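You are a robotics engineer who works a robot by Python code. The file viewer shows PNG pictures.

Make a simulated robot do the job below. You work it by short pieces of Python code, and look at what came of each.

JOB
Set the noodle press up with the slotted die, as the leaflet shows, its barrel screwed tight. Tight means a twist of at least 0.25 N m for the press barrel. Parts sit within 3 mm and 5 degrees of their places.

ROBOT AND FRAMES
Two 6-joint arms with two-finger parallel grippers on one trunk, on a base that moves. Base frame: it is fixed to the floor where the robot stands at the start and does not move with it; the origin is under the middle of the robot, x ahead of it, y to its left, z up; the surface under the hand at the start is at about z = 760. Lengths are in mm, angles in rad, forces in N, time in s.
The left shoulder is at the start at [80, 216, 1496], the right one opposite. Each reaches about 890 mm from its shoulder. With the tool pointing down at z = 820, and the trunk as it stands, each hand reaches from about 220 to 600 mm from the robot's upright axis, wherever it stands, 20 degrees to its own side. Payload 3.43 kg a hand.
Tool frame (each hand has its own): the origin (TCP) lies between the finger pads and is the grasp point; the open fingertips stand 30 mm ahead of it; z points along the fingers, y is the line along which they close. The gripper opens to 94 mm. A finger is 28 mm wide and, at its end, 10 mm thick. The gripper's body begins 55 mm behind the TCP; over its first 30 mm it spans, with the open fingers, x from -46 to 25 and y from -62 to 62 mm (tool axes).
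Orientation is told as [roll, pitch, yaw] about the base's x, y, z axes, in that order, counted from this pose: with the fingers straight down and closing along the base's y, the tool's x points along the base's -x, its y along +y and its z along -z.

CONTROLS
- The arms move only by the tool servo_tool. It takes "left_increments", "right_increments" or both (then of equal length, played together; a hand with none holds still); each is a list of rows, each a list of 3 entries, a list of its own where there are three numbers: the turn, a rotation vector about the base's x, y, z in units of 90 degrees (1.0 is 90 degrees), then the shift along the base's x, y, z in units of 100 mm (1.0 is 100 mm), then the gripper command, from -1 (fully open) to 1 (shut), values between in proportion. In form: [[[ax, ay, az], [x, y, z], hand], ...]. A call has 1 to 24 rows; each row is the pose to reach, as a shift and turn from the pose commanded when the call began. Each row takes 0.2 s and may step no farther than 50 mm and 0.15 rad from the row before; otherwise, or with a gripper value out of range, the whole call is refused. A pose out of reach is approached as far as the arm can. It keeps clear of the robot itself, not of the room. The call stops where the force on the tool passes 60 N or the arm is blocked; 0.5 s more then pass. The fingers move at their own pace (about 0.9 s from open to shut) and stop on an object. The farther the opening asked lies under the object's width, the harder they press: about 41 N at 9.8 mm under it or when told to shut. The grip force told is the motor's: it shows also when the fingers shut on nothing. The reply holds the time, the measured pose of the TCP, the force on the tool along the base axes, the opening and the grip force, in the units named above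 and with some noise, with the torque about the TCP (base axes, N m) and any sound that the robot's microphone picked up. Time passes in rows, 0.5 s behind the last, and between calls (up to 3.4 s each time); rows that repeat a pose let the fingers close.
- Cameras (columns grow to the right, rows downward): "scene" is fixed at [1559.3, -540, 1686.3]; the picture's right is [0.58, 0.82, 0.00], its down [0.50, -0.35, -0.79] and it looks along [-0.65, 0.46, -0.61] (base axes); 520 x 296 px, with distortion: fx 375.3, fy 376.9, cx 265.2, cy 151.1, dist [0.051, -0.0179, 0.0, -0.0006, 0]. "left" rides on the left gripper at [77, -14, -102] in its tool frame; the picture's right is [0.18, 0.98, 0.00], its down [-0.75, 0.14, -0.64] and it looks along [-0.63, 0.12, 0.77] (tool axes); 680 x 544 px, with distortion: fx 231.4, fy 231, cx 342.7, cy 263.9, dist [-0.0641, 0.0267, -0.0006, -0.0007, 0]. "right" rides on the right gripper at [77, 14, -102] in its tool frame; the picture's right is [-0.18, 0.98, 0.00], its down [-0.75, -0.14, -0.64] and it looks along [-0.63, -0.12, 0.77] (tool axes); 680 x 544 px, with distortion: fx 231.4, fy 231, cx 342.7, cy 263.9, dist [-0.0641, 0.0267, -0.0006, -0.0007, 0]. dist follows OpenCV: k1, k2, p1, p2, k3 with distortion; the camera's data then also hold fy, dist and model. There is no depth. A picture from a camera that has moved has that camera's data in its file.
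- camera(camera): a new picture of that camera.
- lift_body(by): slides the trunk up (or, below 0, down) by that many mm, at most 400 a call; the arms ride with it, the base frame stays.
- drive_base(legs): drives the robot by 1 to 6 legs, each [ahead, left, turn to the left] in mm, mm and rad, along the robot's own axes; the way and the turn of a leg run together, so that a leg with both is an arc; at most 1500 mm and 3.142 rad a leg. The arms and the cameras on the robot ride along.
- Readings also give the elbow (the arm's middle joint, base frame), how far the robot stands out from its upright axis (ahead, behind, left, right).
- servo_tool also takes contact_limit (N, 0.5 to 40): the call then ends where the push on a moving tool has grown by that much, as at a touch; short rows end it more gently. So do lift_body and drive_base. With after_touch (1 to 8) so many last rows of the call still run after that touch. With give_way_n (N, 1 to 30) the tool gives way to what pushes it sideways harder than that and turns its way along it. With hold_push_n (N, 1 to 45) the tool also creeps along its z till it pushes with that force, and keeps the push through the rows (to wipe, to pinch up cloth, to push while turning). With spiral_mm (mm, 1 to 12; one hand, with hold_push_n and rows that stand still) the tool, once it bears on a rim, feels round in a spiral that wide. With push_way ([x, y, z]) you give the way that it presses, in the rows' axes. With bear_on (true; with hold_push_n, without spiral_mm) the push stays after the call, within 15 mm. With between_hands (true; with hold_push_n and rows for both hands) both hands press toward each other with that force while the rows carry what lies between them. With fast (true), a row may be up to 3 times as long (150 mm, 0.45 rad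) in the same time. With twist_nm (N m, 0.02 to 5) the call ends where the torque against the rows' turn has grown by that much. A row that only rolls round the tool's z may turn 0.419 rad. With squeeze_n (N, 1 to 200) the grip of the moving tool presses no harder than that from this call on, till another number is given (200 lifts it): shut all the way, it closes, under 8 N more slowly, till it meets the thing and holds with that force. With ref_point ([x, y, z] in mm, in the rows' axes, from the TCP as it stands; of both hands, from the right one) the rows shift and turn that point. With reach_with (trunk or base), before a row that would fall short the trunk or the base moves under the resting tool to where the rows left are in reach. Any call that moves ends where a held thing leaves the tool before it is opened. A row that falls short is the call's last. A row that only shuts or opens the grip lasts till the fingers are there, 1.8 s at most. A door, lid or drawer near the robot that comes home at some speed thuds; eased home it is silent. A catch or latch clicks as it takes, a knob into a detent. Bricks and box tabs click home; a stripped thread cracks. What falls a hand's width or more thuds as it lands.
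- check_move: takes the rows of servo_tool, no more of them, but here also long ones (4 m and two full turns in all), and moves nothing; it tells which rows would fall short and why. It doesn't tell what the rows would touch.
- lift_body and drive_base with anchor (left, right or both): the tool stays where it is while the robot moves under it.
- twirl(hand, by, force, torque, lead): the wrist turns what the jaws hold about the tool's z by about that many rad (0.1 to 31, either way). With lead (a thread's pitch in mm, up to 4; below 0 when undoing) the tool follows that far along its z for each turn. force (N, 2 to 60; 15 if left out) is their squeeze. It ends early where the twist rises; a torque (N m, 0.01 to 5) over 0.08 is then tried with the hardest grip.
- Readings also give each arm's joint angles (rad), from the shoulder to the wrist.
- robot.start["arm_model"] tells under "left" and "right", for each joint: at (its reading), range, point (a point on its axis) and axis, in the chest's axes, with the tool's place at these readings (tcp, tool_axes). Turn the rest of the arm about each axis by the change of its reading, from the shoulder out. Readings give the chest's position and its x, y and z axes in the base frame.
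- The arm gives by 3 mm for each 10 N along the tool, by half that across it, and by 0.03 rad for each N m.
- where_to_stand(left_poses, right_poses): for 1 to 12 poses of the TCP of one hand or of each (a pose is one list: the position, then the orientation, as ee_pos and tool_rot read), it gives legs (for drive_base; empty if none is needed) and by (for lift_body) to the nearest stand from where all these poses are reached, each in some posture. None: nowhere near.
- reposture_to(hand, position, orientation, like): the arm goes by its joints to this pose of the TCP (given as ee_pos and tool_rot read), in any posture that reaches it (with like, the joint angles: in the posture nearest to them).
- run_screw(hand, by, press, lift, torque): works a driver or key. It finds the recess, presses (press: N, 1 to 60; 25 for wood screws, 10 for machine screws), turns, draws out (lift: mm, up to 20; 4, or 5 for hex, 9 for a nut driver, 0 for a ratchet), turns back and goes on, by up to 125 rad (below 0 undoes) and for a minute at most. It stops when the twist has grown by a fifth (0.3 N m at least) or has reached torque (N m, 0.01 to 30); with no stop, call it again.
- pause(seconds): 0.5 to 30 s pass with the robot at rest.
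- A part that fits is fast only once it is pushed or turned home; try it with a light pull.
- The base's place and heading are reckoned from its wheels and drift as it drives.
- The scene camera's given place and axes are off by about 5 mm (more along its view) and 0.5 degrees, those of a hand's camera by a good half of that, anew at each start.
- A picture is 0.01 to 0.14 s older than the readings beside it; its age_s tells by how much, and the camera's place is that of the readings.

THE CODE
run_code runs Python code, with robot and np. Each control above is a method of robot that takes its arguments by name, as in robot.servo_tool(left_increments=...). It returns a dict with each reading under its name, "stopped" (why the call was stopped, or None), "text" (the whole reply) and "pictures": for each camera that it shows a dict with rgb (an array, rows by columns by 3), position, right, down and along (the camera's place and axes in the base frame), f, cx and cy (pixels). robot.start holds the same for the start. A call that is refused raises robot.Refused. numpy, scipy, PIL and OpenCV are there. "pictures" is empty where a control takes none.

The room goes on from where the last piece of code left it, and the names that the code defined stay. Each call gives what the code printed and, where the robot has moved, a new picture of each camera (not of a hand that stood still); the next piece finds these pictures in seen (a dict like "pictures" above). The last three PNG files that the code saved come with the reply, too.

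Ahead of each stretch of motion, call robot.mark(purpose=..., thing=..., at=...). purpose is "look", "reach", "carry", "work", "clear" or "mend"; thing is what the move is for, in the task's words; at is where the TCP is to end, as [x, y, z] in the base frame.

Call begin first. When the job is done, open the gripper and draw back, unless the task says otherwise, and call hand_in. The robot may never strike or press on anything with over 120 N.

Request:
begin()

```text
The code runs in /workdir/runs/start0.
t: 0.0
left_ee_pos: [503.5, 392.4, 1057.9]
left_tool_rot: [-0.001, -0.001, -0.001]
left_contact_force: [0.9, 0.1, 0.6]
left_ft_torque: [-0.02, 0.04, 0.01]
left_width: 94.2
left_grip_force: 0.1
left_joint angles: [0.394, 0.335, 0.0, 1.663, 0.0, -1.998, -0.394]
left_elbow: [220.2, 276.2, 1165.8]
right_ee_pos: [515.8, -91.5, 998.8]
right_tool_rot: [-0.001, -0.001, 0.001]
right_contact_force: [-0.1, 0.6, -0.5]
right_ft_torque: [0.0, 0.01, 0.01]
right_width: 94.0
right_grip_force: 0.1
right_joint angles: [-0.278, 0.283, 0.0, 1.552, 0.0, -1.834, 0.278]
right_elbow: [213.0, -178.7, 1158.5]
trunk travel left (down, up): [-827.0, 13.0]
robot x, y, heading: [2.3, 2.5, 0.003]
stands out: [563.0, 332.0, 454.0, 304.0]
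chest position: [-0.2, -0.1, 1495.7]
chest axes: [[1.0, 0.0, -0.0002], [0.0, 1.0, -0.0001], [0.0002, 0.0001, 1.0]]
at 0 s; pictures: scene, right, left
```

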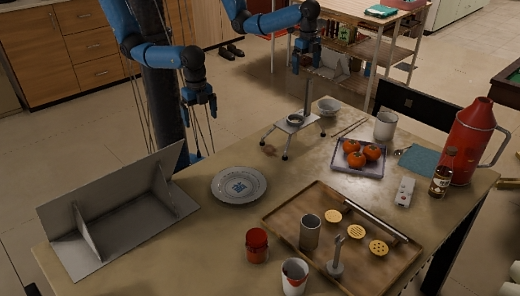

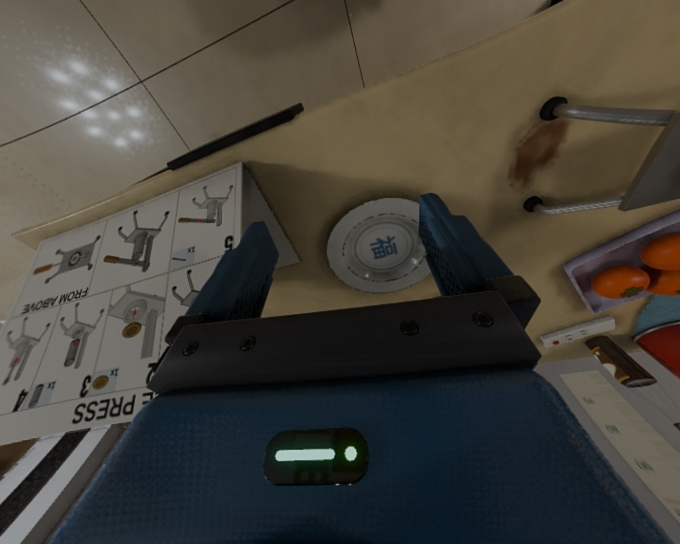

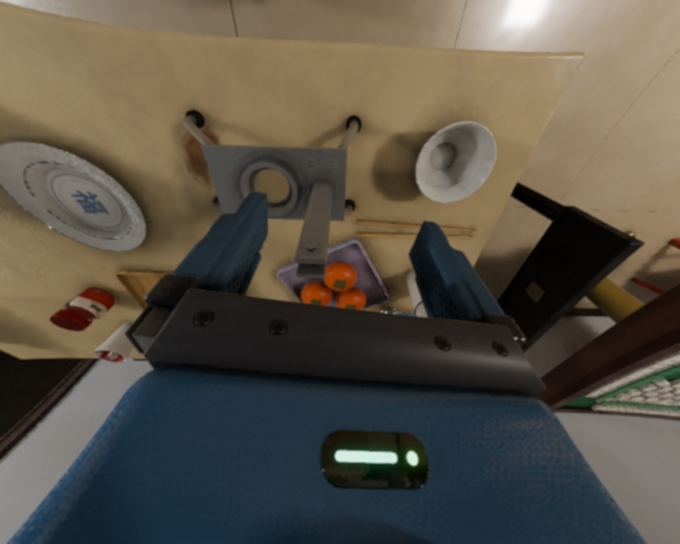

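```python
import numpy as np, cv2
from PIL import Image
print(robot.start.keys())
for k,v in robot.start['pictures'].items():
    print(k,{a:(b if a!='rgb' else b.shape) for a,b in v.items()})
print(robot.start['arm_model'])
P0=robot.start['pictures']
def save(name,img,box=None,s=3,rot=0):
    im=Image.fromarray(np.asarray(img).astype(np.uint8))
    if box: im=im.crop(box)
    im=im.resize((int(im.width*s),int(im.height*s)),Image.LANCZOS)
    if rot: im=im.rotate(rot,expand=True)
    im.save(name)
save('a.png',P0['scene']['rgb'],None,3)
save('b.png',P0['right']['rgb'],(0,140,300,460),4,180)
save('c.png',P0['scene']['rgb'],(240,160,440,296),7)
```

```text
dict_keys(['stopped', 'text', 't', 'left_ee_pos', 'left_tool_rot', 'left_contact_force', 'left_ft_torque', 'left_width', 'left_grip_force', 'left_joint angles', 'left_elbow', 'right_ee_pos', 'right_tool_rot', 'right_contact_force', 'right_ft_torque', 'right_width', 'right_grip_force', 'right_joint angles', 'right_elbow', 'trunk travel left (down, up)', 'robot x, y, heading', 'stands out', 'chest position', 'chest axes', 'pictures', 'arm_model'])
scene {'position': array([1559.3, -540. , 1686.3]), 'right': array([0.5752, 0.818 , 0.    ]), 'down': array([ 0.4972, -0.3497, -0.794 ]), 'along': array([-0.6495,  0.4567, -0.6079]), 'f': 375.3, 'cx': 265.2, 'cy': 151.1, 'fy': 376.9, 'dist': array([ 0.051 , -0.0179,  0.    , -0.0006,  0.    ]), 'model': 'radial', 'age_s': 0.044, 'rgb': (296, 520, 3)}
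right {'position': array([ 436.8,  -75.2, 1100.8]), 'right': array([1.838e-01, 9.830e-01, 4.000e-04]), 'down': array([ 0.7548, -0.1415,  0.6406]), 'along': array([ 0.6297, -0.1174, -0.7679]), 'f': 231.4, 'cx': 342.7, 'cy': 263.9, 'fy': 231.0, 'dist': array([-0.0641,  0.0267, -0.0006, -0.0007,  0.    ]), 'model': 'radial', 'age_s': 0.047, 'rgb': (544, 680, 3)}
left {'position': array([ 426.5,  380.1, 1158.6]), 'right': array([-0.1846,  0.9828, -0.    ]), 'down': array([0.7546, 0.1416, 0.6407]), 'along': array([ 0.6297,  0.1182, -0.7678]), 'f': 231.4, 'cx': 342.7, 'cy': 263.9, 'fy': 231.0, 'dist': array([-0.0641,  0.0267, -0.0006, -0.0007,  0.    ]), 'model': 'radial', 'age_s': 0.035, 'rgb': (544, 680, 3)}
{'left': {'at': [0.3941, 0.33563, 0.0, 1.66295, 0.0, -1.99858, -0.39392], 'range': [[-1.8675, 1.8675], [-1.15192, 2.16421], [0.0, 0.0], [0.03491, 2.56563], [-2.86234, 2.86234], [-2.00713, 2.00713], [-3.00197, 3.00197]], 'point': [[79.6, 215.5, 102.1], [79.6, 215.5, 0.2], [112.7, 229.3, -102.4], [222.2, 274.8, -329.7], [321.8, 316.2, -321.2], [503.2, 391.6, -231.6], [503.2, 391.6, -301.6]], 'axis': [[-0.0002, -0.0001, 1.0], [0.3839, -0.9234, 0.0], [0.0, 0.0, 0.0], [0.3839, -0.9234, 0.0], [-0.8401, -0.3493, -0.4151], [0.3839, -0.9234, 0.0], [-0.0003, -0.0001, 1.0]], 'slides': [False, False, False, False, False, False, False], 'tcp': [503.3, 391.6, -436.6], 'tool_axes': [[-1.0, -0.0001, -0.0003], [-0.0001, 1.0, 0.0001], [0.0003, 0.0001, -1.0]]}, 'right': {'at': [-0.27751, 0.28257, 0.0, 1.55212, 0.0, -1.83469, 0.27751], 'range': [[-1.8675, 1.8675], [-1.15192, 2.16421], [0.0, 0.0], [0.03491, 2.56563], [-2.86234, 2.86234], [-2.00713, 2.00713], [-3.00197, 3.00197]], 'point': [[79.6, -215.7, 102.1], [79.6, -215.7, 0.2], [108.8, -207.4, -104.2], [211.1, -178.3, -337.5], [314.7, -148.8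, -346.7], [515.2, -91.7, -290.3], [515.2, -91.7, -360.3]], 'axis': [[0.0002, 0.0001, -1.0], [0.2739, -0.9617, 0.0], [0.0, 0.0, 0.0], [0.2739, -0.9617, 0.0], [0.9284, 0.2644, 0.2611], [0.2739, -0.9618, 0.0001], [0.0003, 0.0, -1.0]], 'slides': [False, False, False, False, False, False, False], 'tcp': [515.3, -91.7, -495.3], 'tool_axes': [[-1.0, 0.0, -0.0003], [0.0, 1.0, 0.0], [0.0003, 0.0, -1.0]]}}
at 0 s; pictures: a.png, b.png, c.png
```

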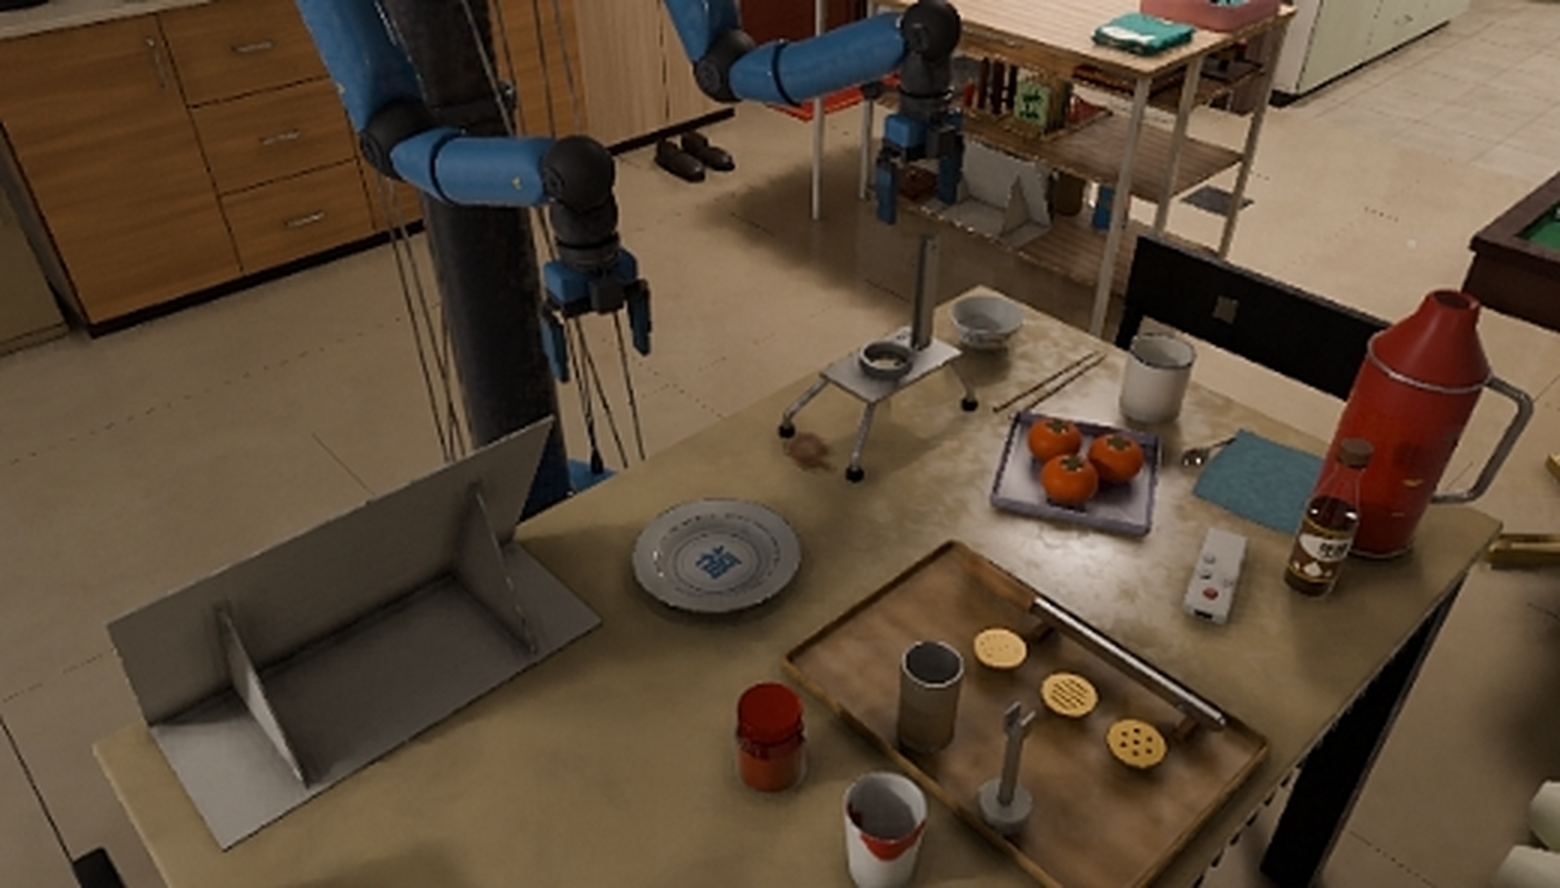

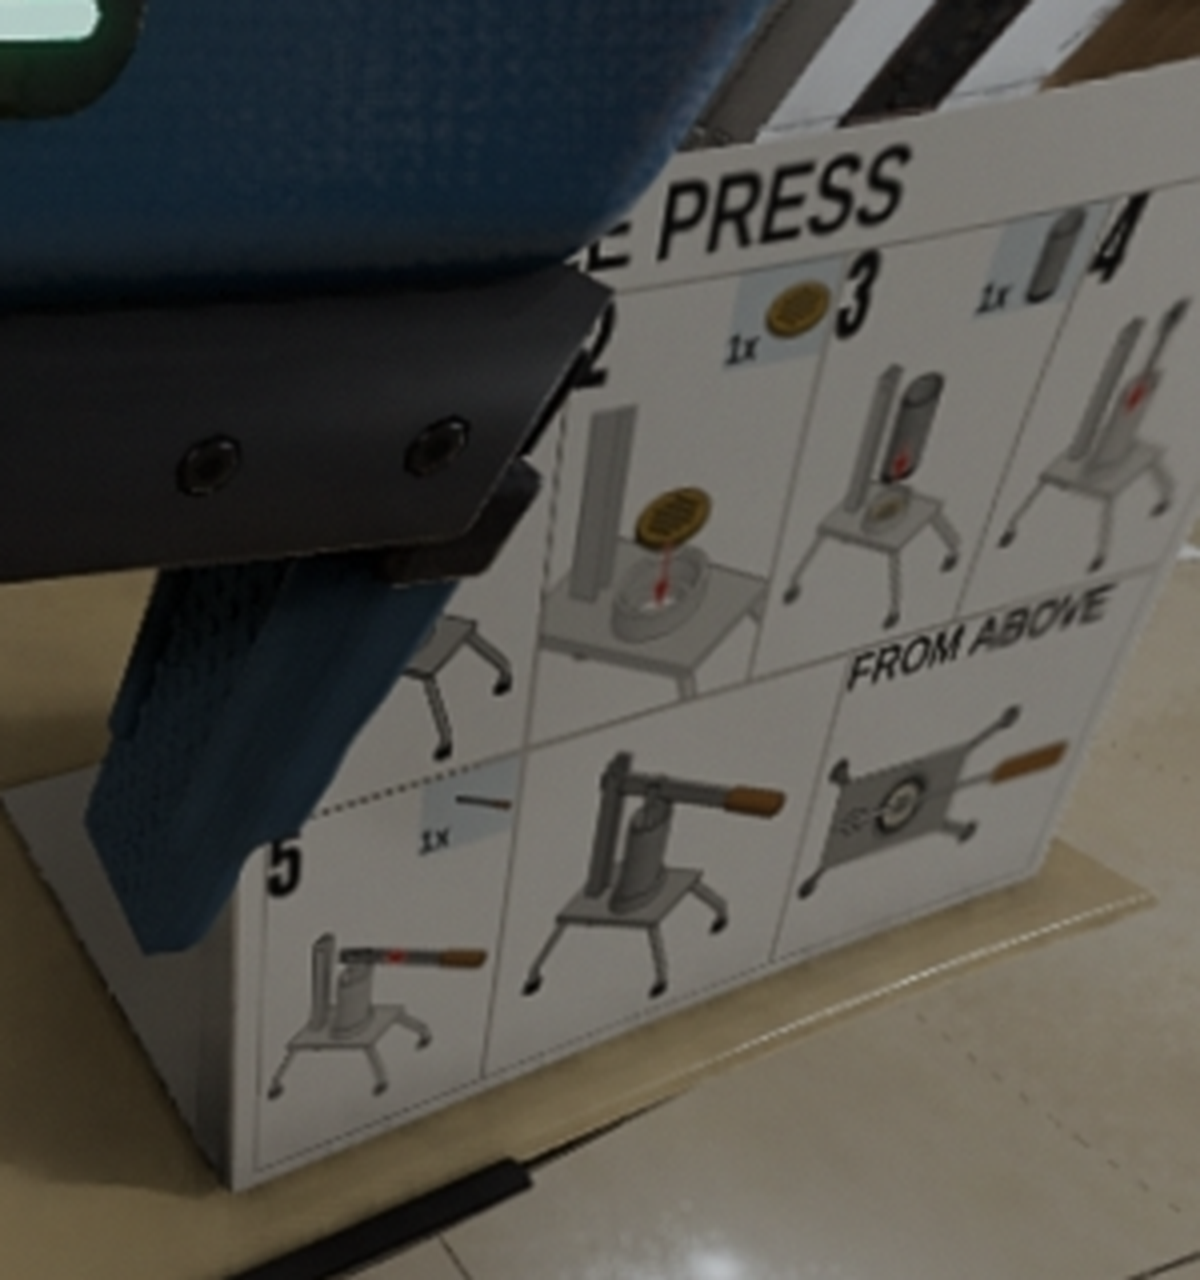

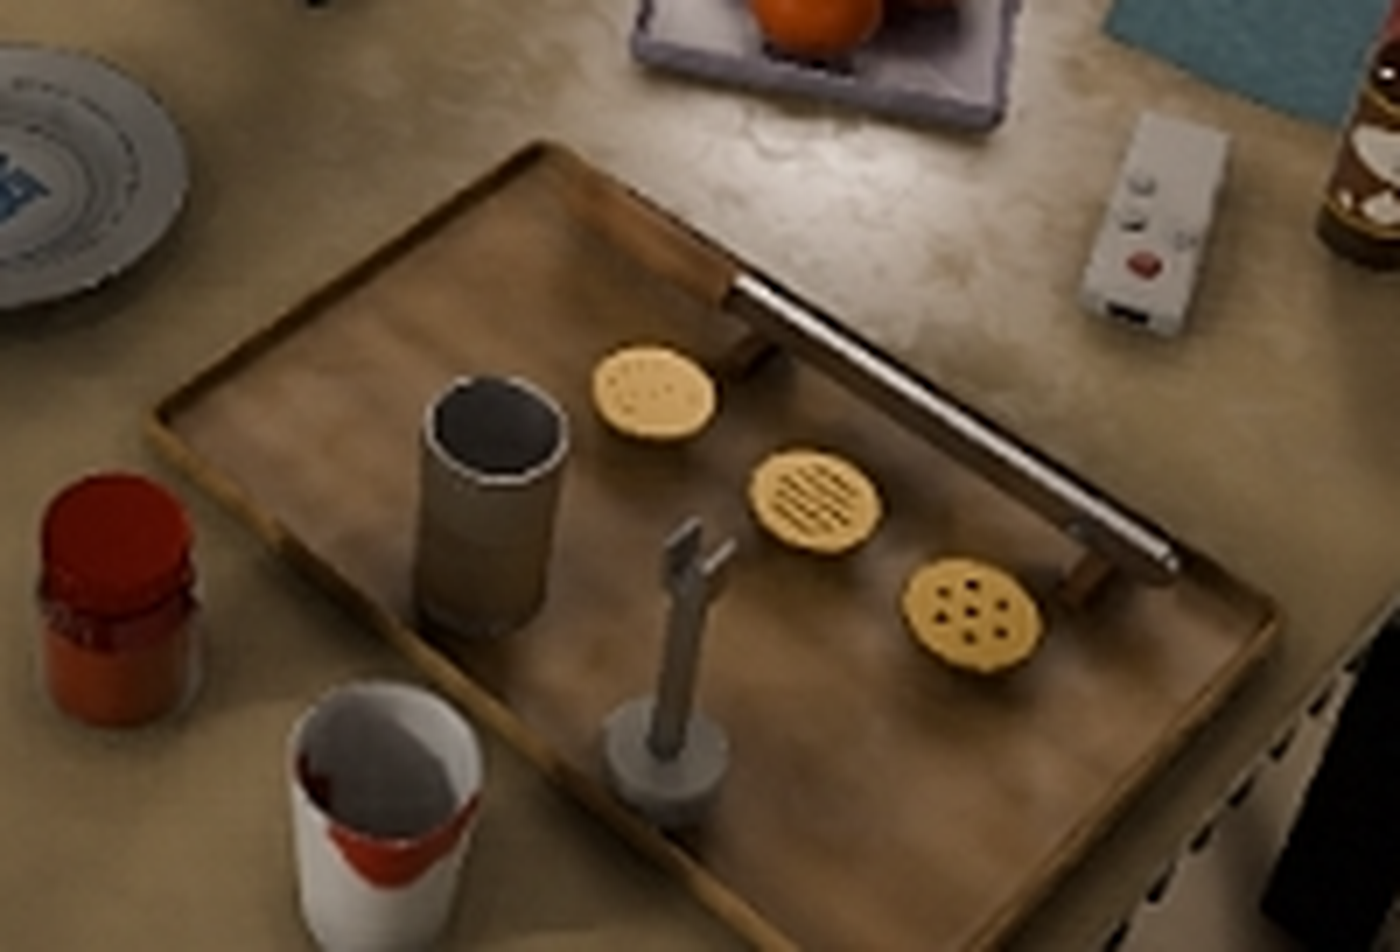

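```python
def avg(cam,n=8):
    ims=[];
    for i in range(n):
        r=robot.camera(camera=cam); p=r['pictures'][cam]; ims.append(p['rgb'].astype(float))
    p=dict(p); p['rgb']=np.mean(ims,0); return p
def K(p): return np.array([[p['f'],0,p['cx']],[0,p['fy'],p['cy']],[0,0,1]])
def Rm(p): 
    R=np.array([p['right'],p['down'],p['along']]); U,_,V=np.linalg.svd(R); return U@V
def ray(p,u,v):
    x=cv2.undistortPointsIter(np.array([[[u,v]]],float),K(p),np.array(p['dist'],float),None,None,(cv2.TERM_CRITERIA_COUNT|cv2.TERM_CRITERIA_EPS,60,1e-9))[0,0]
    d=Rm(p).T@np.array([x[0],x[1],1.]); return d/np.linalg.norm(d)
def onz(p,u,v,z):
    d=ray(p,u,v); o=np.array(p['position']); return o+d*(z-o[2])/d[2]
def proj(p,X):
    X=np.atleast_2d(np.array(X,float)); c=(X-p['position'])@Rm(p).T
    x=c[:,0]/c[:,2]; y=c[:,1]/c[:,2]; k1,k2,p1,p2,k3=p['dist']; r2=x*x+y*y; g=1+k1*r2+k2*r2**2+k3*r2**3
    xd=x*g+2*p1*x*y+p2*(r2+2*x*x); yd=y*g+p1*(r2+2*y*y)+2*p2*x*y
    return np.c_[xd*p['f']+p['cx'],yd*p['fy']+p['cy']]
def tri(obs):
    A=np.zeros((3,3));b=np.zeros(3)
    for p,u,v in obs:
        d=ray(p,u,v);M=np.eye(3)-np.outer(d,d);A+=M;b+=M@p['position']
    X=np.linalg.solve(A,b)
    return X,[np.round(proj(p,X)[0]-[u,v],1) for p,u,v in obs]
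def crop(name,p,box,s=6,gain=1.0,rot=0,grid=10,pts=None,gamma=1.0):
    from PIL import ImageDraw
    img=p['rgb'] if isinstance(p,dict) else p
    a=np.clip(((np.asarray(img,float)/255)**gamma)*gain*255,0,255).astype(np.uint8)
    im=Image.fromarray(a).crop(box); im=im.resize((int(im.width*s),int(im.height*s)),Image.BICUBIC)
    d=ImageDraw.Draw(im)
    if grid:
        for u in range((box[0]//grid+1)*grid,box[2],grid):
            x=(u+.5-box[0])*s; d.line([x,0,x,8],fill=(0,255,0)); d.text((x+2,8),str(u),fill=(0,255,0))
        for v in range((box[1]//grid+1)*grid,box[3],grid):
            y=(v+.5-box[1])*s; d.line([0,y,8,y],fill=(0,255,0)); d.text((10,y-5),str(v),fill=(0,255,0))
    if pts is not None:
        for u,v in pts:
            x=(u+.5-box[0])*s;y=(v+.5-box[1])*s; d.ellipse([x-1.2,y-1.2,x+1.2,y+1.2],fill=(255,0,255))
    if rot: im=im.rotate(rot,expand=True)
    im.save(name)
S0=avg('scene',12);R0=avg('right',12);L0=avg('left',12)
crop('a.png',R0,(0,170,260,440),5,1.7,180,0)
crop('b.png',L0,(170,90,390,290),6,1.4)
crop('c.png',S0,(245,65,345,170),11,1.4)
```

```text
at 0 s; pictures: a.png, b.png, c.png
```

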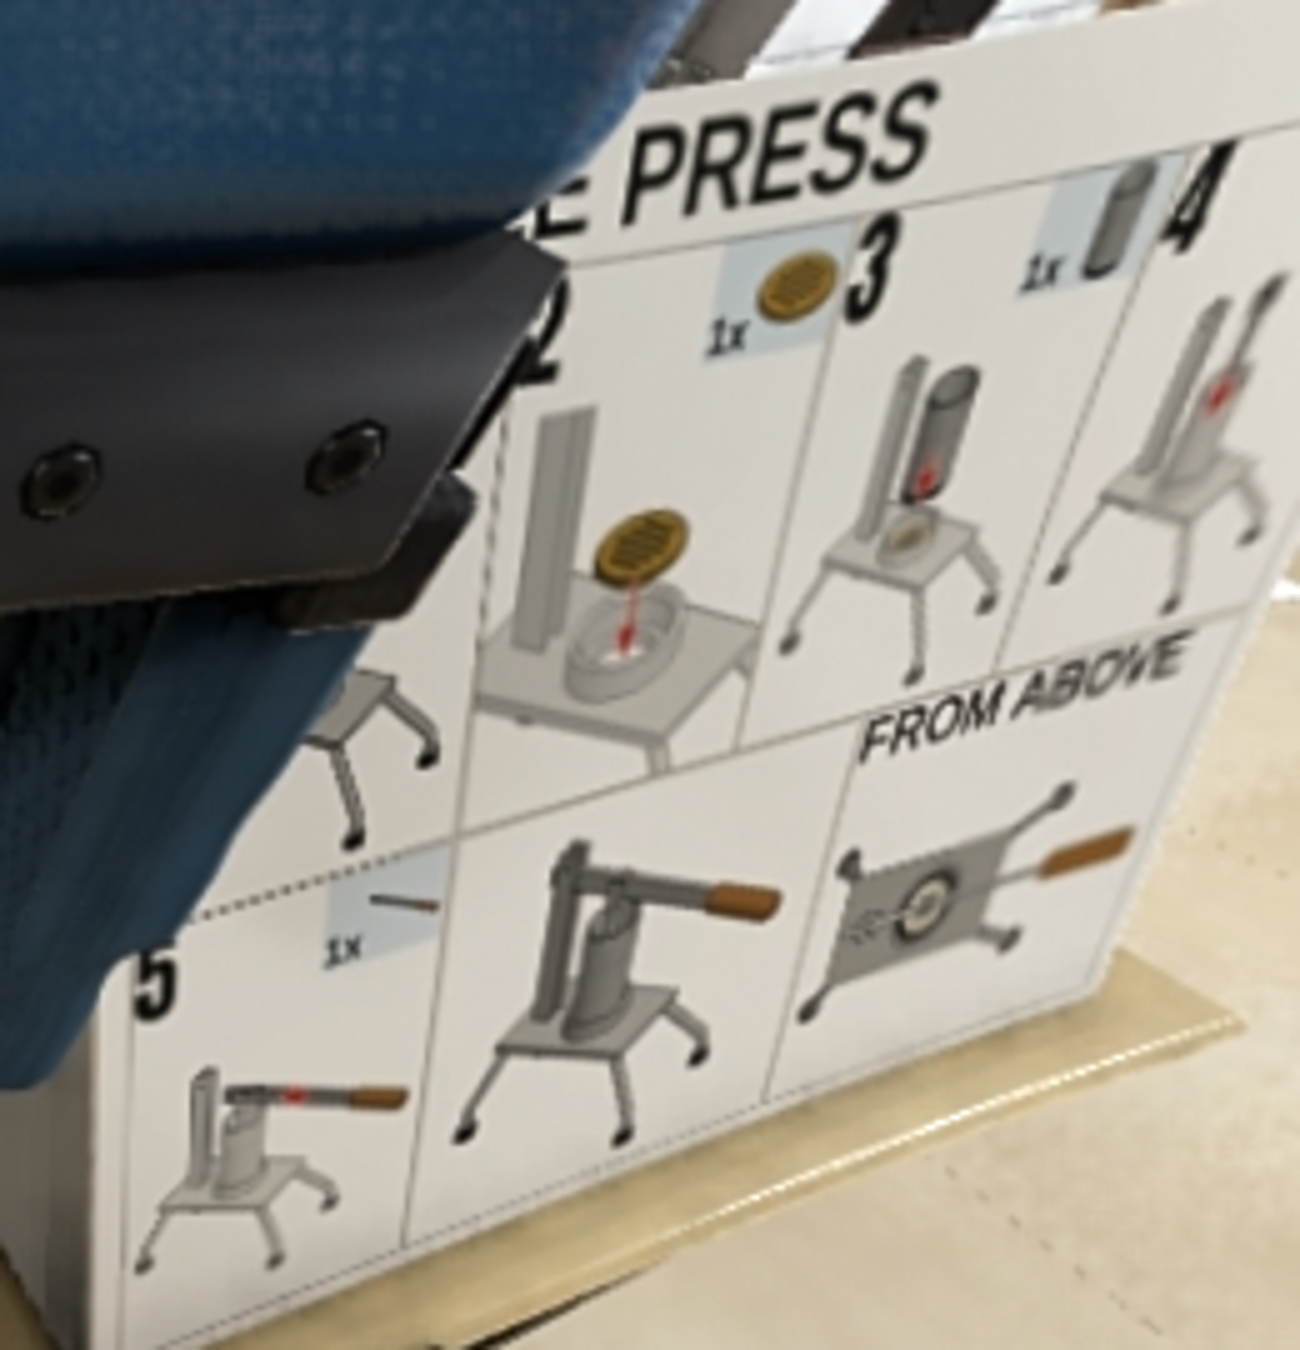

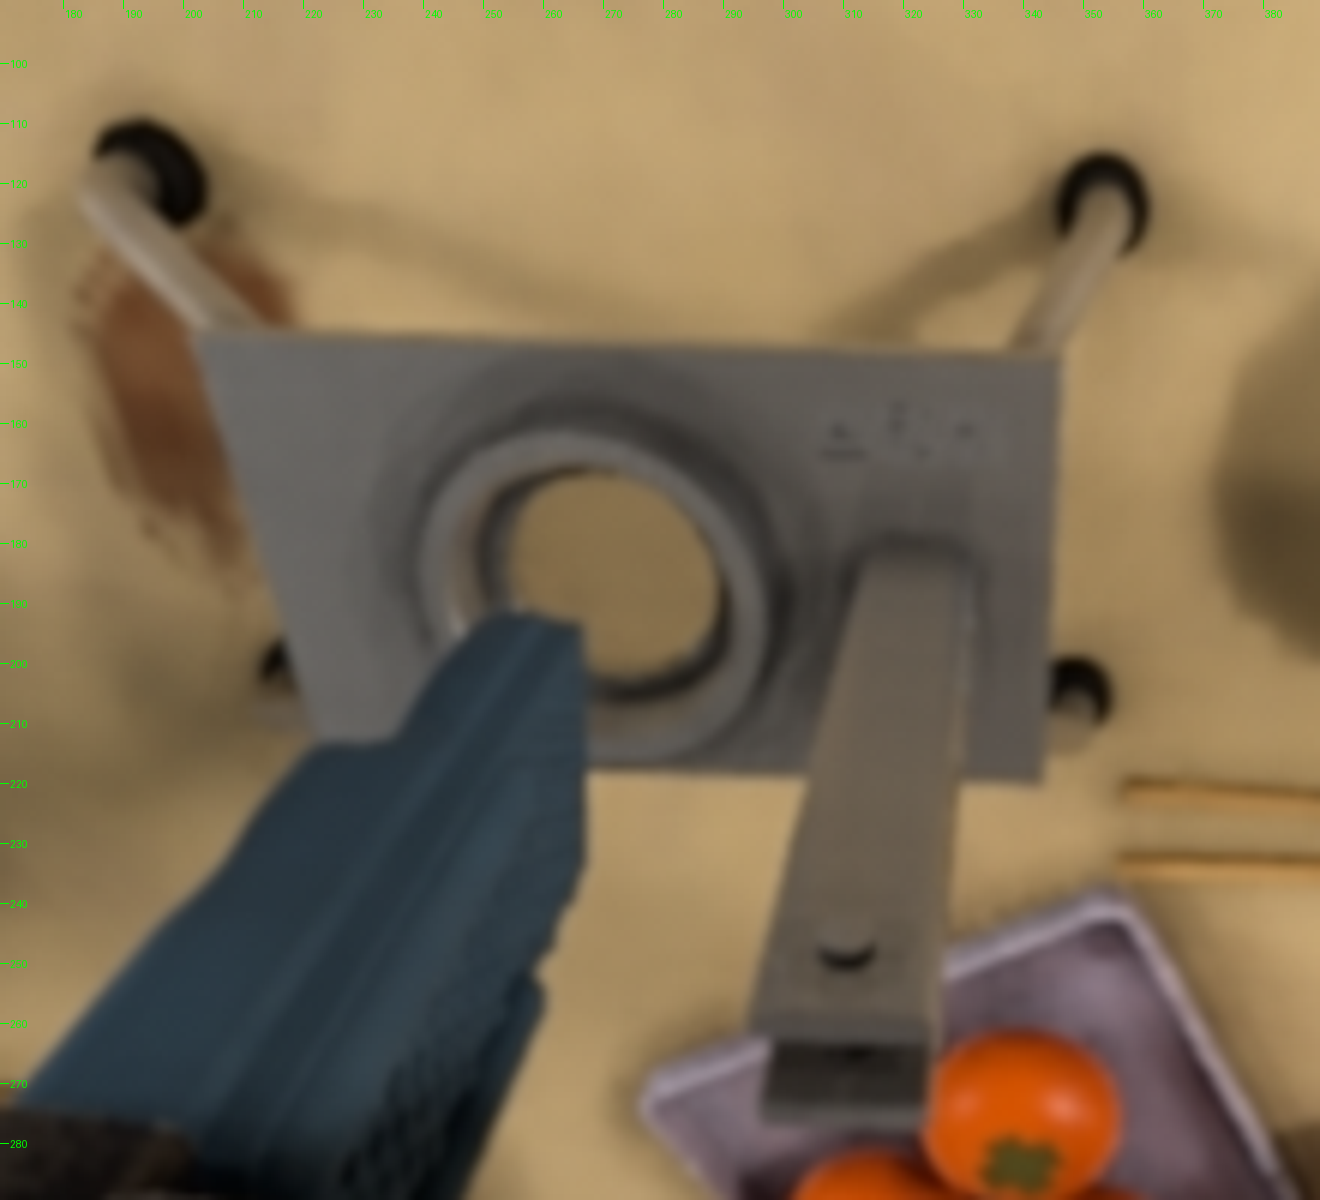

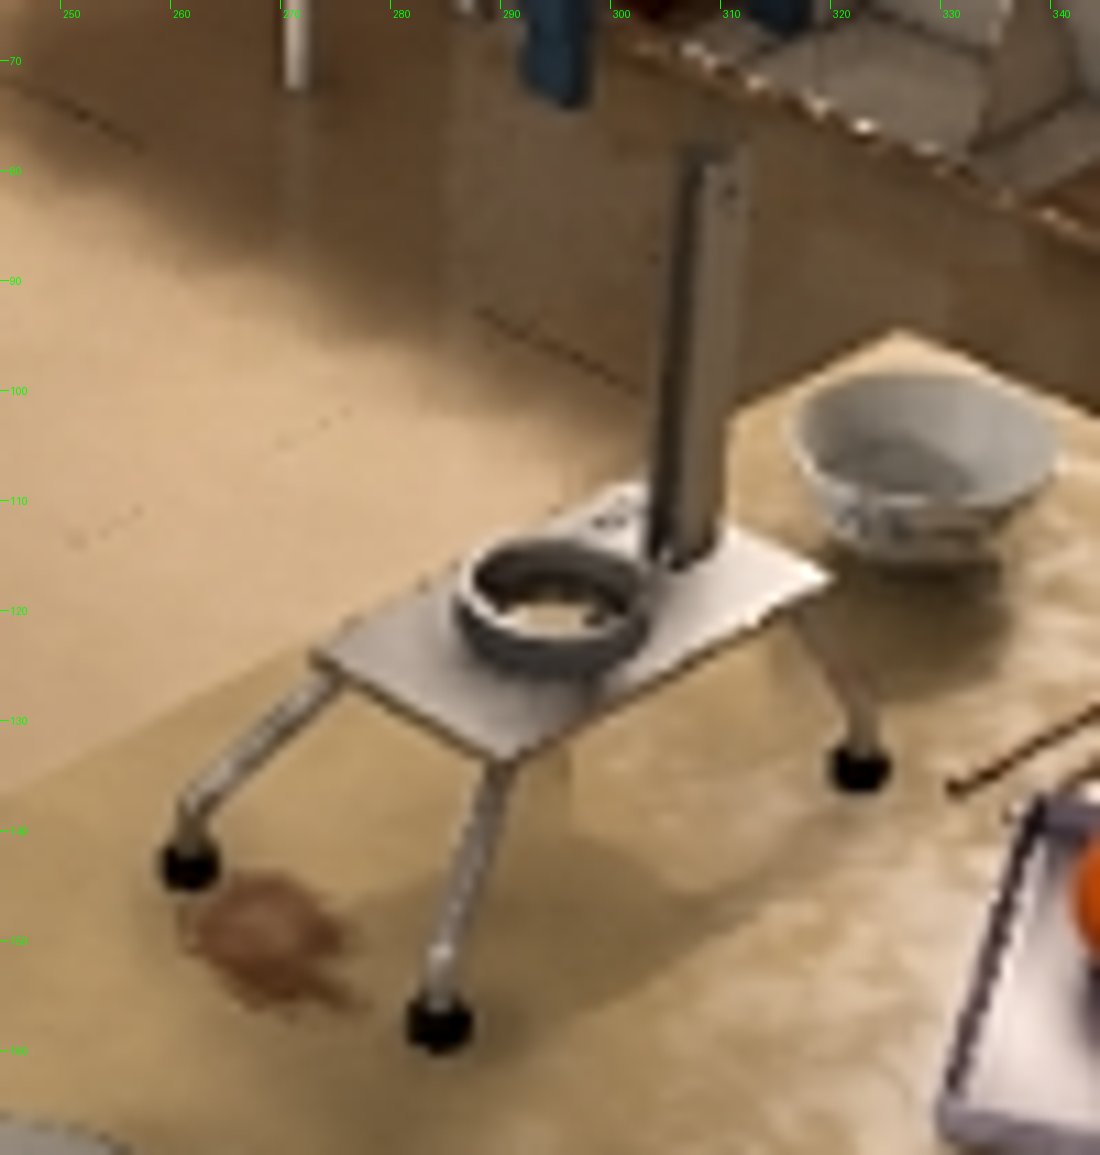

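```python
def cv(box,s,x,y): return (box[0]+x/s-.5, box[1]+y/s-.5)
bl=(170,90);bs=(245,65)
for nm,l,s in [('corner near right',(195,333),(312,657)),('corner far right',(315,742),(506,762)),('corner far left',(1043,783),(833,576)),('near left',(1060,355),(635,482)),
  ('foot nr',(152,175),(190,868)),('foot fl',(1078,692),(859,772)),('ring',(592,595),(553,587)),('post top',(845,1070),(714,148))]:
    X,e=tri([(L0,*cv(bl,6,*l)),(S0,*cv(bs,11,*s))]); print(nm,X.round(1),e)
crop('a.png',R0,(160,175,245,245),14,1.7,180,0)
crop('b.png',R0,(20,200,180,310),8,1.7,180,0)
crop('c.png',S0,(285,175,425,296),9,1.5)
```

```text
corner near right [526.9 220.  843.4] [array([2.6, 2.2]), array([-0.8, -0.2])]
corner far right [622.6 233.9 844.3] [array([2.9, 2.3]), array([-1.3, -0. ])]
corner far left [599.4 414.6 843.7] [array([0.7, 0.7]), array([-0.3,  0.1])]
near left [499.  399.7 841.1] [array([1.1, 1.3]), array([-0.5,  0.1])]
foot nr [516.1 172.8 760.3] [array([1.8, 1.6]), array([-0.6, -0.2])]
foot fl [612.9 427.8 756.1] [array([0.2, 0.2]), array([-0.1,  0. ])]
ring [562.6 306.  859.9] [array([1.3, 1.2]), array([-0.6,  0. ])]
post top [ 555.2  377.6 1013.8] [array([0.8, 0.8]), array([-0.2,  0.1])]
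at 0 s; pictures: a.png, b.png, c.png
```

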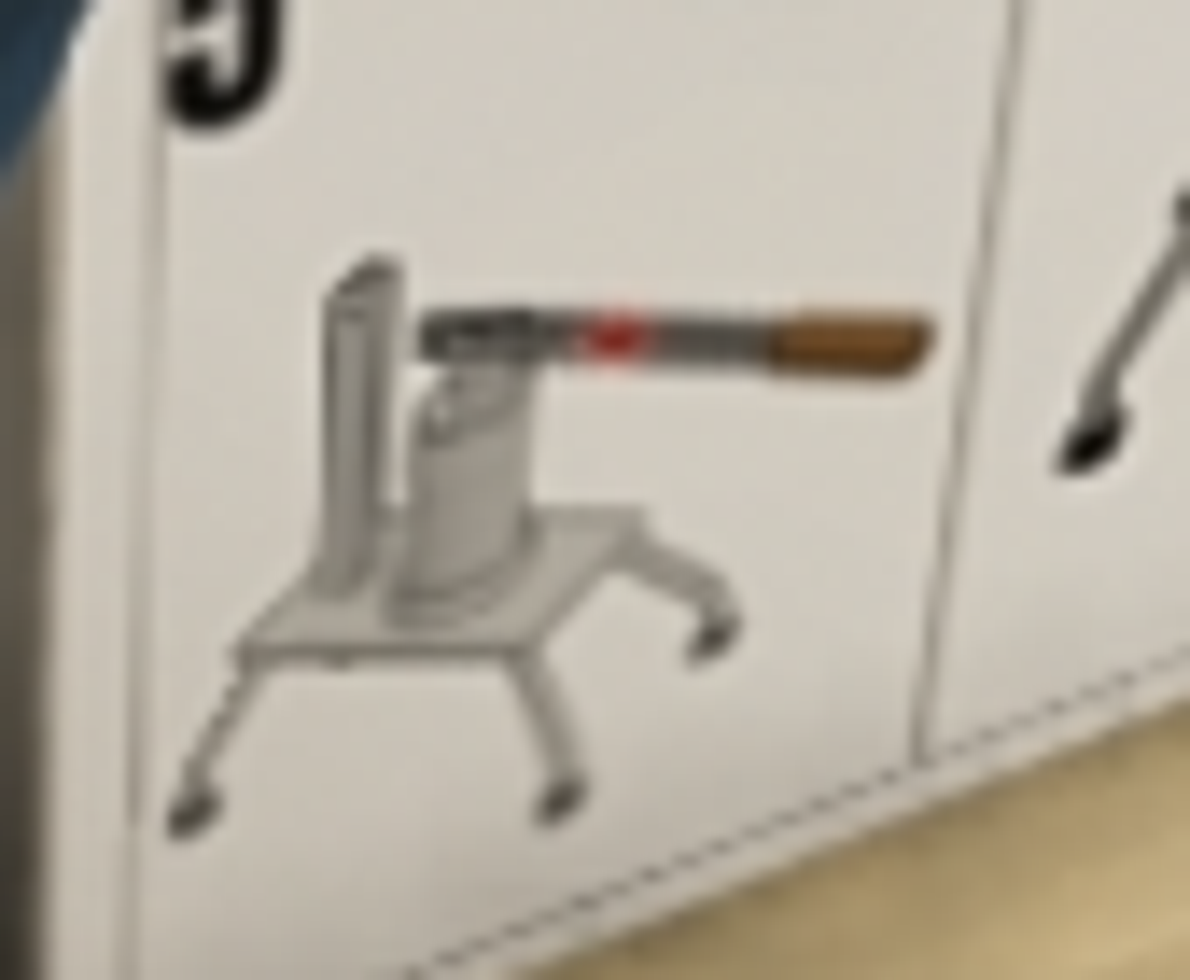

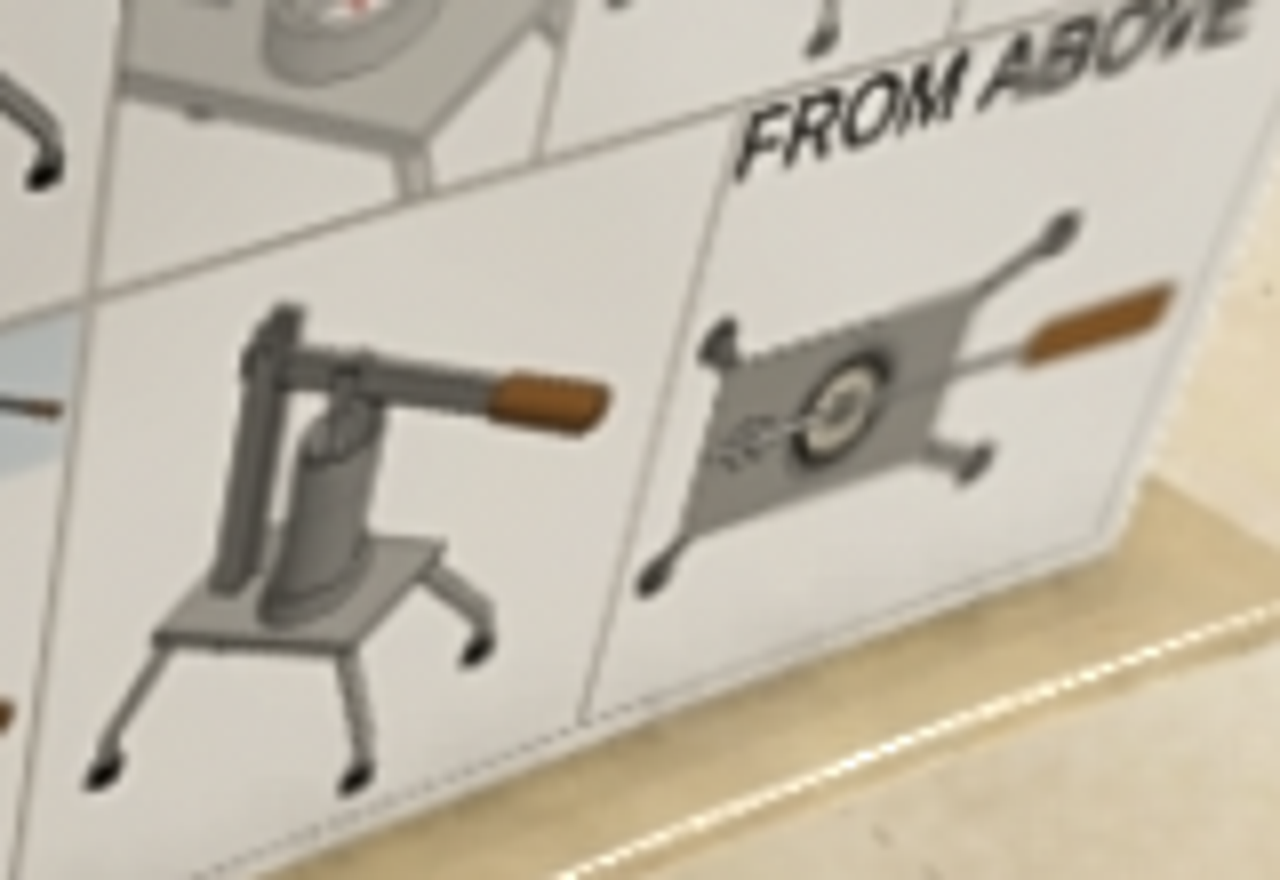

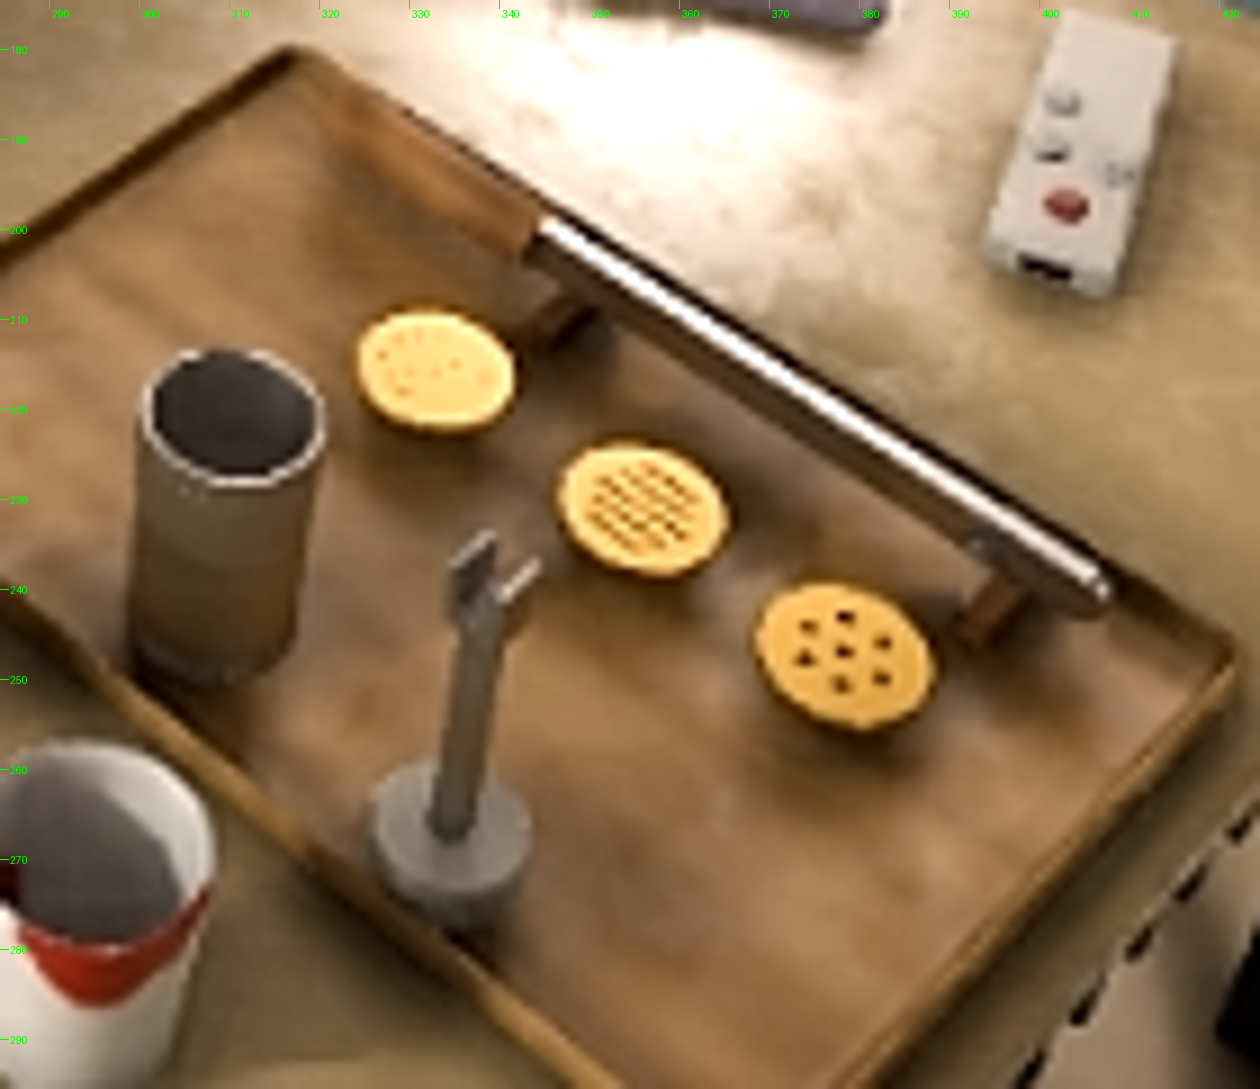

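```python
bt=(285,175)
for nm,xy,z in [('die fine',(436,370),790),('die slot',(643,509),790),('die hole',(845,655),790),('barrel top',(233,418),865),('barrel bot',(212,620),765),
 ('plunger head top',(451,828),785),('plunger fork',(495,567),895),('lever handle end',(330,100),800),('lever steel start',(545,225),800),('lever tip',(1105,585),800),('rest1',(560,320),775),('rest2',(995,605),775),('tray c1',(290,48),775),('tray c2',(1240,650),775)]:
    print(nm,onz(S0,*cv(bt,9,*xy),z).round(0))
for nm,xy,z in [('table nl',(980,285),760),('table fl',(1502,522),760),('table nr',(92,748),760),('table far edge',(1230,830),760),('near edge',(620,475),760),('thermos',(1370,530),760),('bottle',(1310,580),760),('jar',(770,765),760),('jar top',(770,712),830),('cup top',(885,805),860),('plate',(716,556),780),('leaflet top l',(552,416),980),('leaflet top r',(108,625),980),('leaflet base l',(601,621),760),('leaflet base r',(225,848),760),('leaf front r',(150,725),760),('tray c3',(783,660),775),('persimmon',(1075,455),810),('mug',(1155,400),760),('bowl',(986,335),760),('chair',(1140,237),900)]:
    print(nm,onz(S0,*cv((0,0),3,*xy),z).round(0))
# top-view
def topview(p,z,x0,x1,y0,y1,res=1.0):
    xs=np.arange(x1,x0,-res); ys=np.arange(y1,y0,-res)
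    Y,X=np.meshgrid(ys,xs); uv=proj(p,np.c_[X.ravel(),Y.ravel(),np.full(X.size,z)])
    return cv2.remap(p['rgb'].astype(np.float32),uv[:,0].reshape(X.shape).astype(np.float32),uv[:,1].reshape(X.shape).astype(np.float32),cv2.INTER_CUBIC)
Image.fromarray(np.clip(topview(S0,762,200,1400,-800,700)*1.4,0,255).astype(np.uint8)).save('a.png')
print(robot.start['text'])
```

```text
die fine [1003.  116.  790.]
die slot [1090.  130.  790.]
die hole [1170.  139.  790.]
barrel top [1028.   -6.  865.]
barrel bot [1028.   -6.  765.]
plunger head top [1143.   -9.  785.]
plunger fork [1136.   -0.  895.]
lever handle end [884. 172. 800.]
lever steel start [980. 191. 800.]
lever tip [1204.  223.  800.]
rest1 [1002.  182.  775.]
rest2 [1178.  208.  775.]
tray c1 [833. 199. 775.]
tray c2 [1236.  259.  775.]
table nl [364. 676. 760.]
table fl [1183.  791.  760.]
table nr [ 557. -694.  760.]
table far edge [1274.  157.  760.]
near edge [471. -60. 760.]
thermos [1100.  646.  760.]
bottle [1112.  510.  760.]
jar [ 967. -156.  760.]
jar top [ 961. -151.  830.]
cup top [1122. -140.  860.]
plate [696. -51. 780.]
leaflet top l [ 597. -186.  980.]
leaflet top r [ 662. -625.  980.]
leaflet base l [ 694. -203.  760.]
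leaflet base r [ 752. -615.  760.]
leaf front r [ 559. -642.  760.]
tray c3 [872. -76. 775.]
persimmon [827. 408. 810.]
mug [760. 651. 760.]
bowl [488. 575. 760.]
chair [575. 791. 900.]
t: 0.0
left_ee_pos: [503.5, 392.4, 1057.9]
left_tool_rot: [-0.001, -0.001, -0.001]
left_contact_force: [0.9, 0.1, 0.6]
left_ft_torque: [-0.02, 0.04, 0.01]
left_width: 94.2
left_grip_force: 0.1
left_joint angles: [0.394, 0.335, 0.0, 1.663, 0.0, -1.998, -0.394]
left_elbow: [220.2, 276.2, 1165.8]
right_ee_pos: [515.8, -91.5, 998.8]
right_tool_rot: [-0.001, -0.001, 0.001]
right_contact_force: [-0.1, 0.6, -0.5]
right_ft_torque: [0.0, 0.01, 0.01]
right_width: 94.0
right_grip_force: 0.1
right_joint angles: [-0.278, 0.283, 0.0, 1.552, 0.0, -1.834, 0.278]
right_elbow: [213.0, -178.7, 1158.5]
trunk travel left (down, up): [-827.0, 13.0]
robot x, y, heading: [2.3, 2.5, 0.003]
stands out: [563.0, 332.0, 454.0, 304.0]
chest position: [-0.2, -0.1, 1495.7]
chest axes: [[1.0, 0.0, -0.0002], [0.0, 1.0, -0.0001], [0.0002, 0.0001, 1.0]]
at 0 s; pictures: a.png
```

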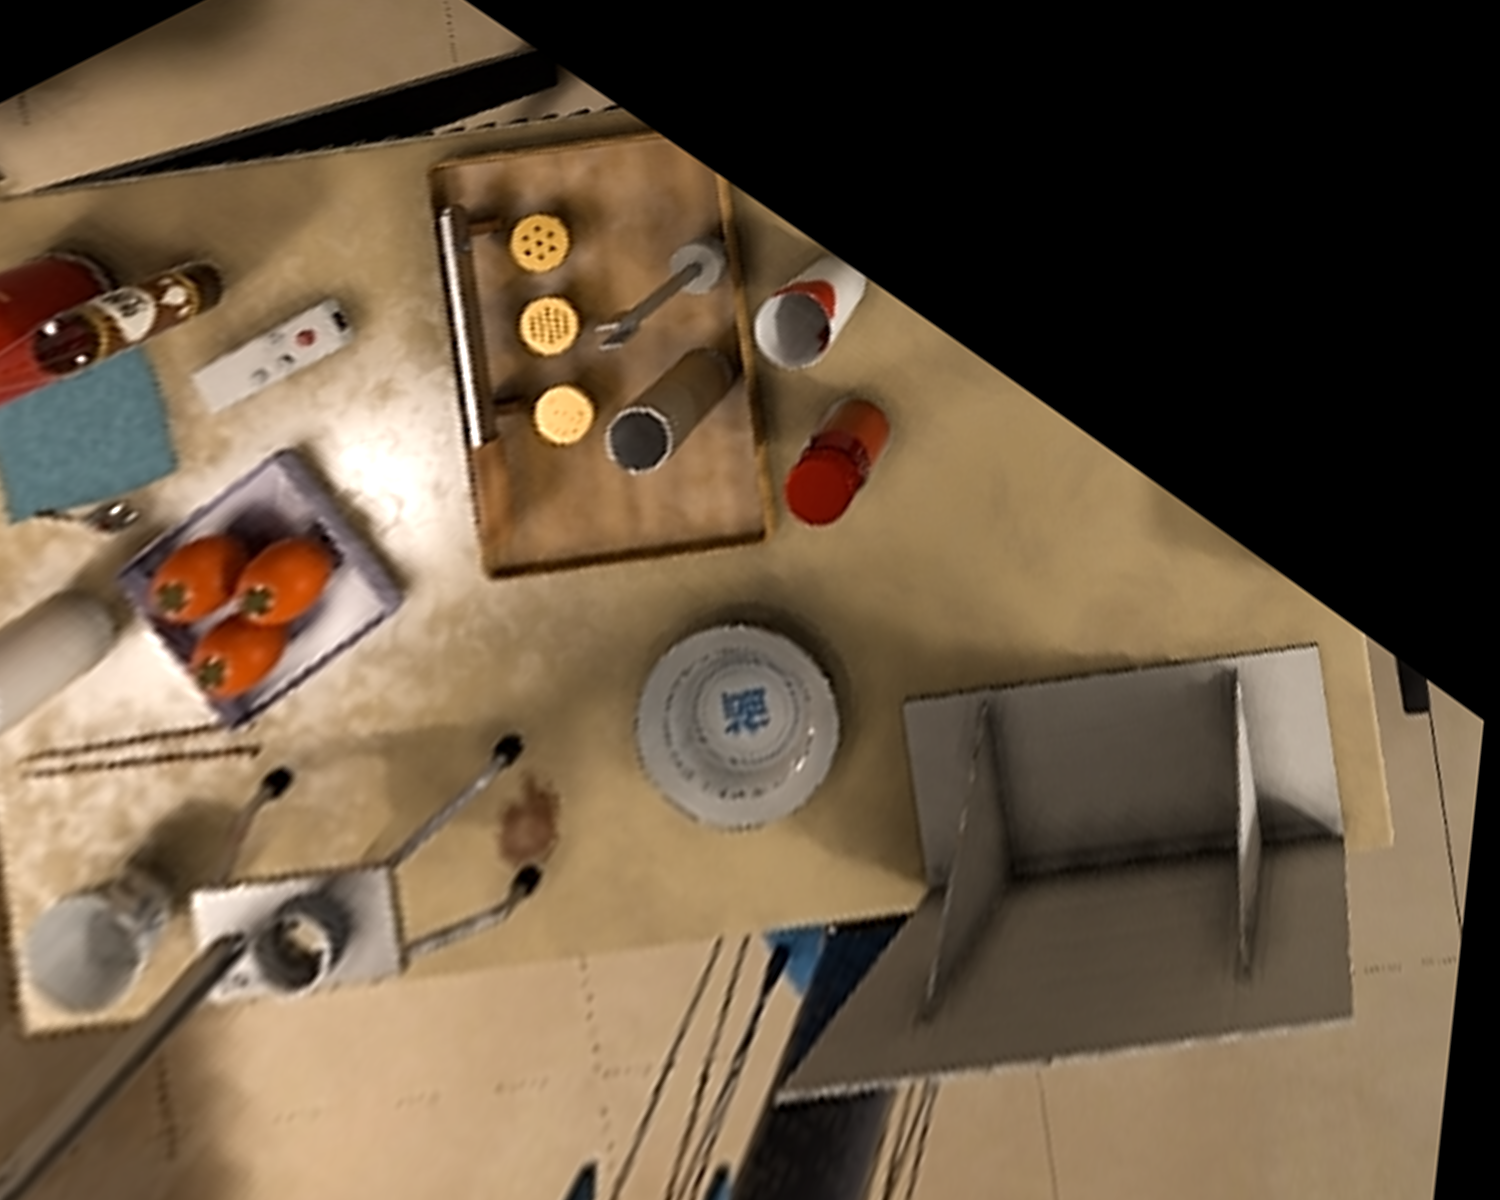

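```python
def wts(**k):
    try:
        r=robot.where_to_stand(**k); return r['text'] if isinstance(r,dict) and 'text' in r else r
    except Exception as e: return repr(e)
for h in ('left','right'):
  for nm,p in [('die',[1090,130,815,0,0,.14]),('die t30',[1090,130,805,0,-.52,.14]),('die t50',[1090,130,805,0,-.87,.14]),('barrel',[1028,-6,870,0,0,.14]),('plunger',[1140,-5,880,0,0,.14]),('plunger t',[1140,-5,860,0,-.9,.14]),('lever',[950,185,810,0,0,.14]),('ring',[562,306,900,0,0,.14])]:
    print(h,nm,wts(**{h+'_poses':[p]}))
```

```text
left die legs: [[300.0, -75.0, 0.0], [0.0, 0.0, -1.047]]
by: -300.0
left die t30 legs: [[300.0, -75.0, 0.0], [0.0, 0.0, -0.524]]
by: -400.0
left die t50 legs: [[300.0, 0.0, 0.0], [0.0, 0.0, -0.262]]
by: -400.0
left barrel legs: [[300.0, -75.0, 0.0], [0.0, 0.0, -1.047]]
by: -200.0
left plunger legs: [[300.0, -75.0, 0.0], [0.0, 0.0, -1.047]]
by: -300.0
left plunger t legs: [[300.0, -150.0, 0.0], [0.0, 0.0, -0.524]]
by: -300.0
left lever legs: [[300.0, -75.0, 0.0], [0.0, 0.0, -0.524]]
by: -200.0
left ring legs: [[75.0, 0.0, 0.0]]
by: -100.0
right die legs: [[300.0, 0.0, 0.0], [0.0, 0.0, 1.571]]
by: -300.0
right die t30 legs: [[225.0, 150.0, 0.0], [0.0, 0.0, 1.047]]
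by: -400.0
right die t50 legs: [[300.0, 150.0, 0.0], [0.0, 0.0, 0.262]]
by: -400.0
right barrel legs: [[300.0, -150.0, 0.0], [0.0, 0.0, 1.047]]
by: -200.0
right plunger legs: None
by: None
right plunger t legs: [[300.0, 150.0, 0.0], [0.0, 0.0, 0.262]]
by: -500.0
right lever legs: [[300.0, 150.0, 0.0], [0.0, 0.0, 0.262]]
by: -300.0
right ring legs: [[150.0, 225.0, 0.0]]
by: -100.0
at 0 s; pictures: scene
```

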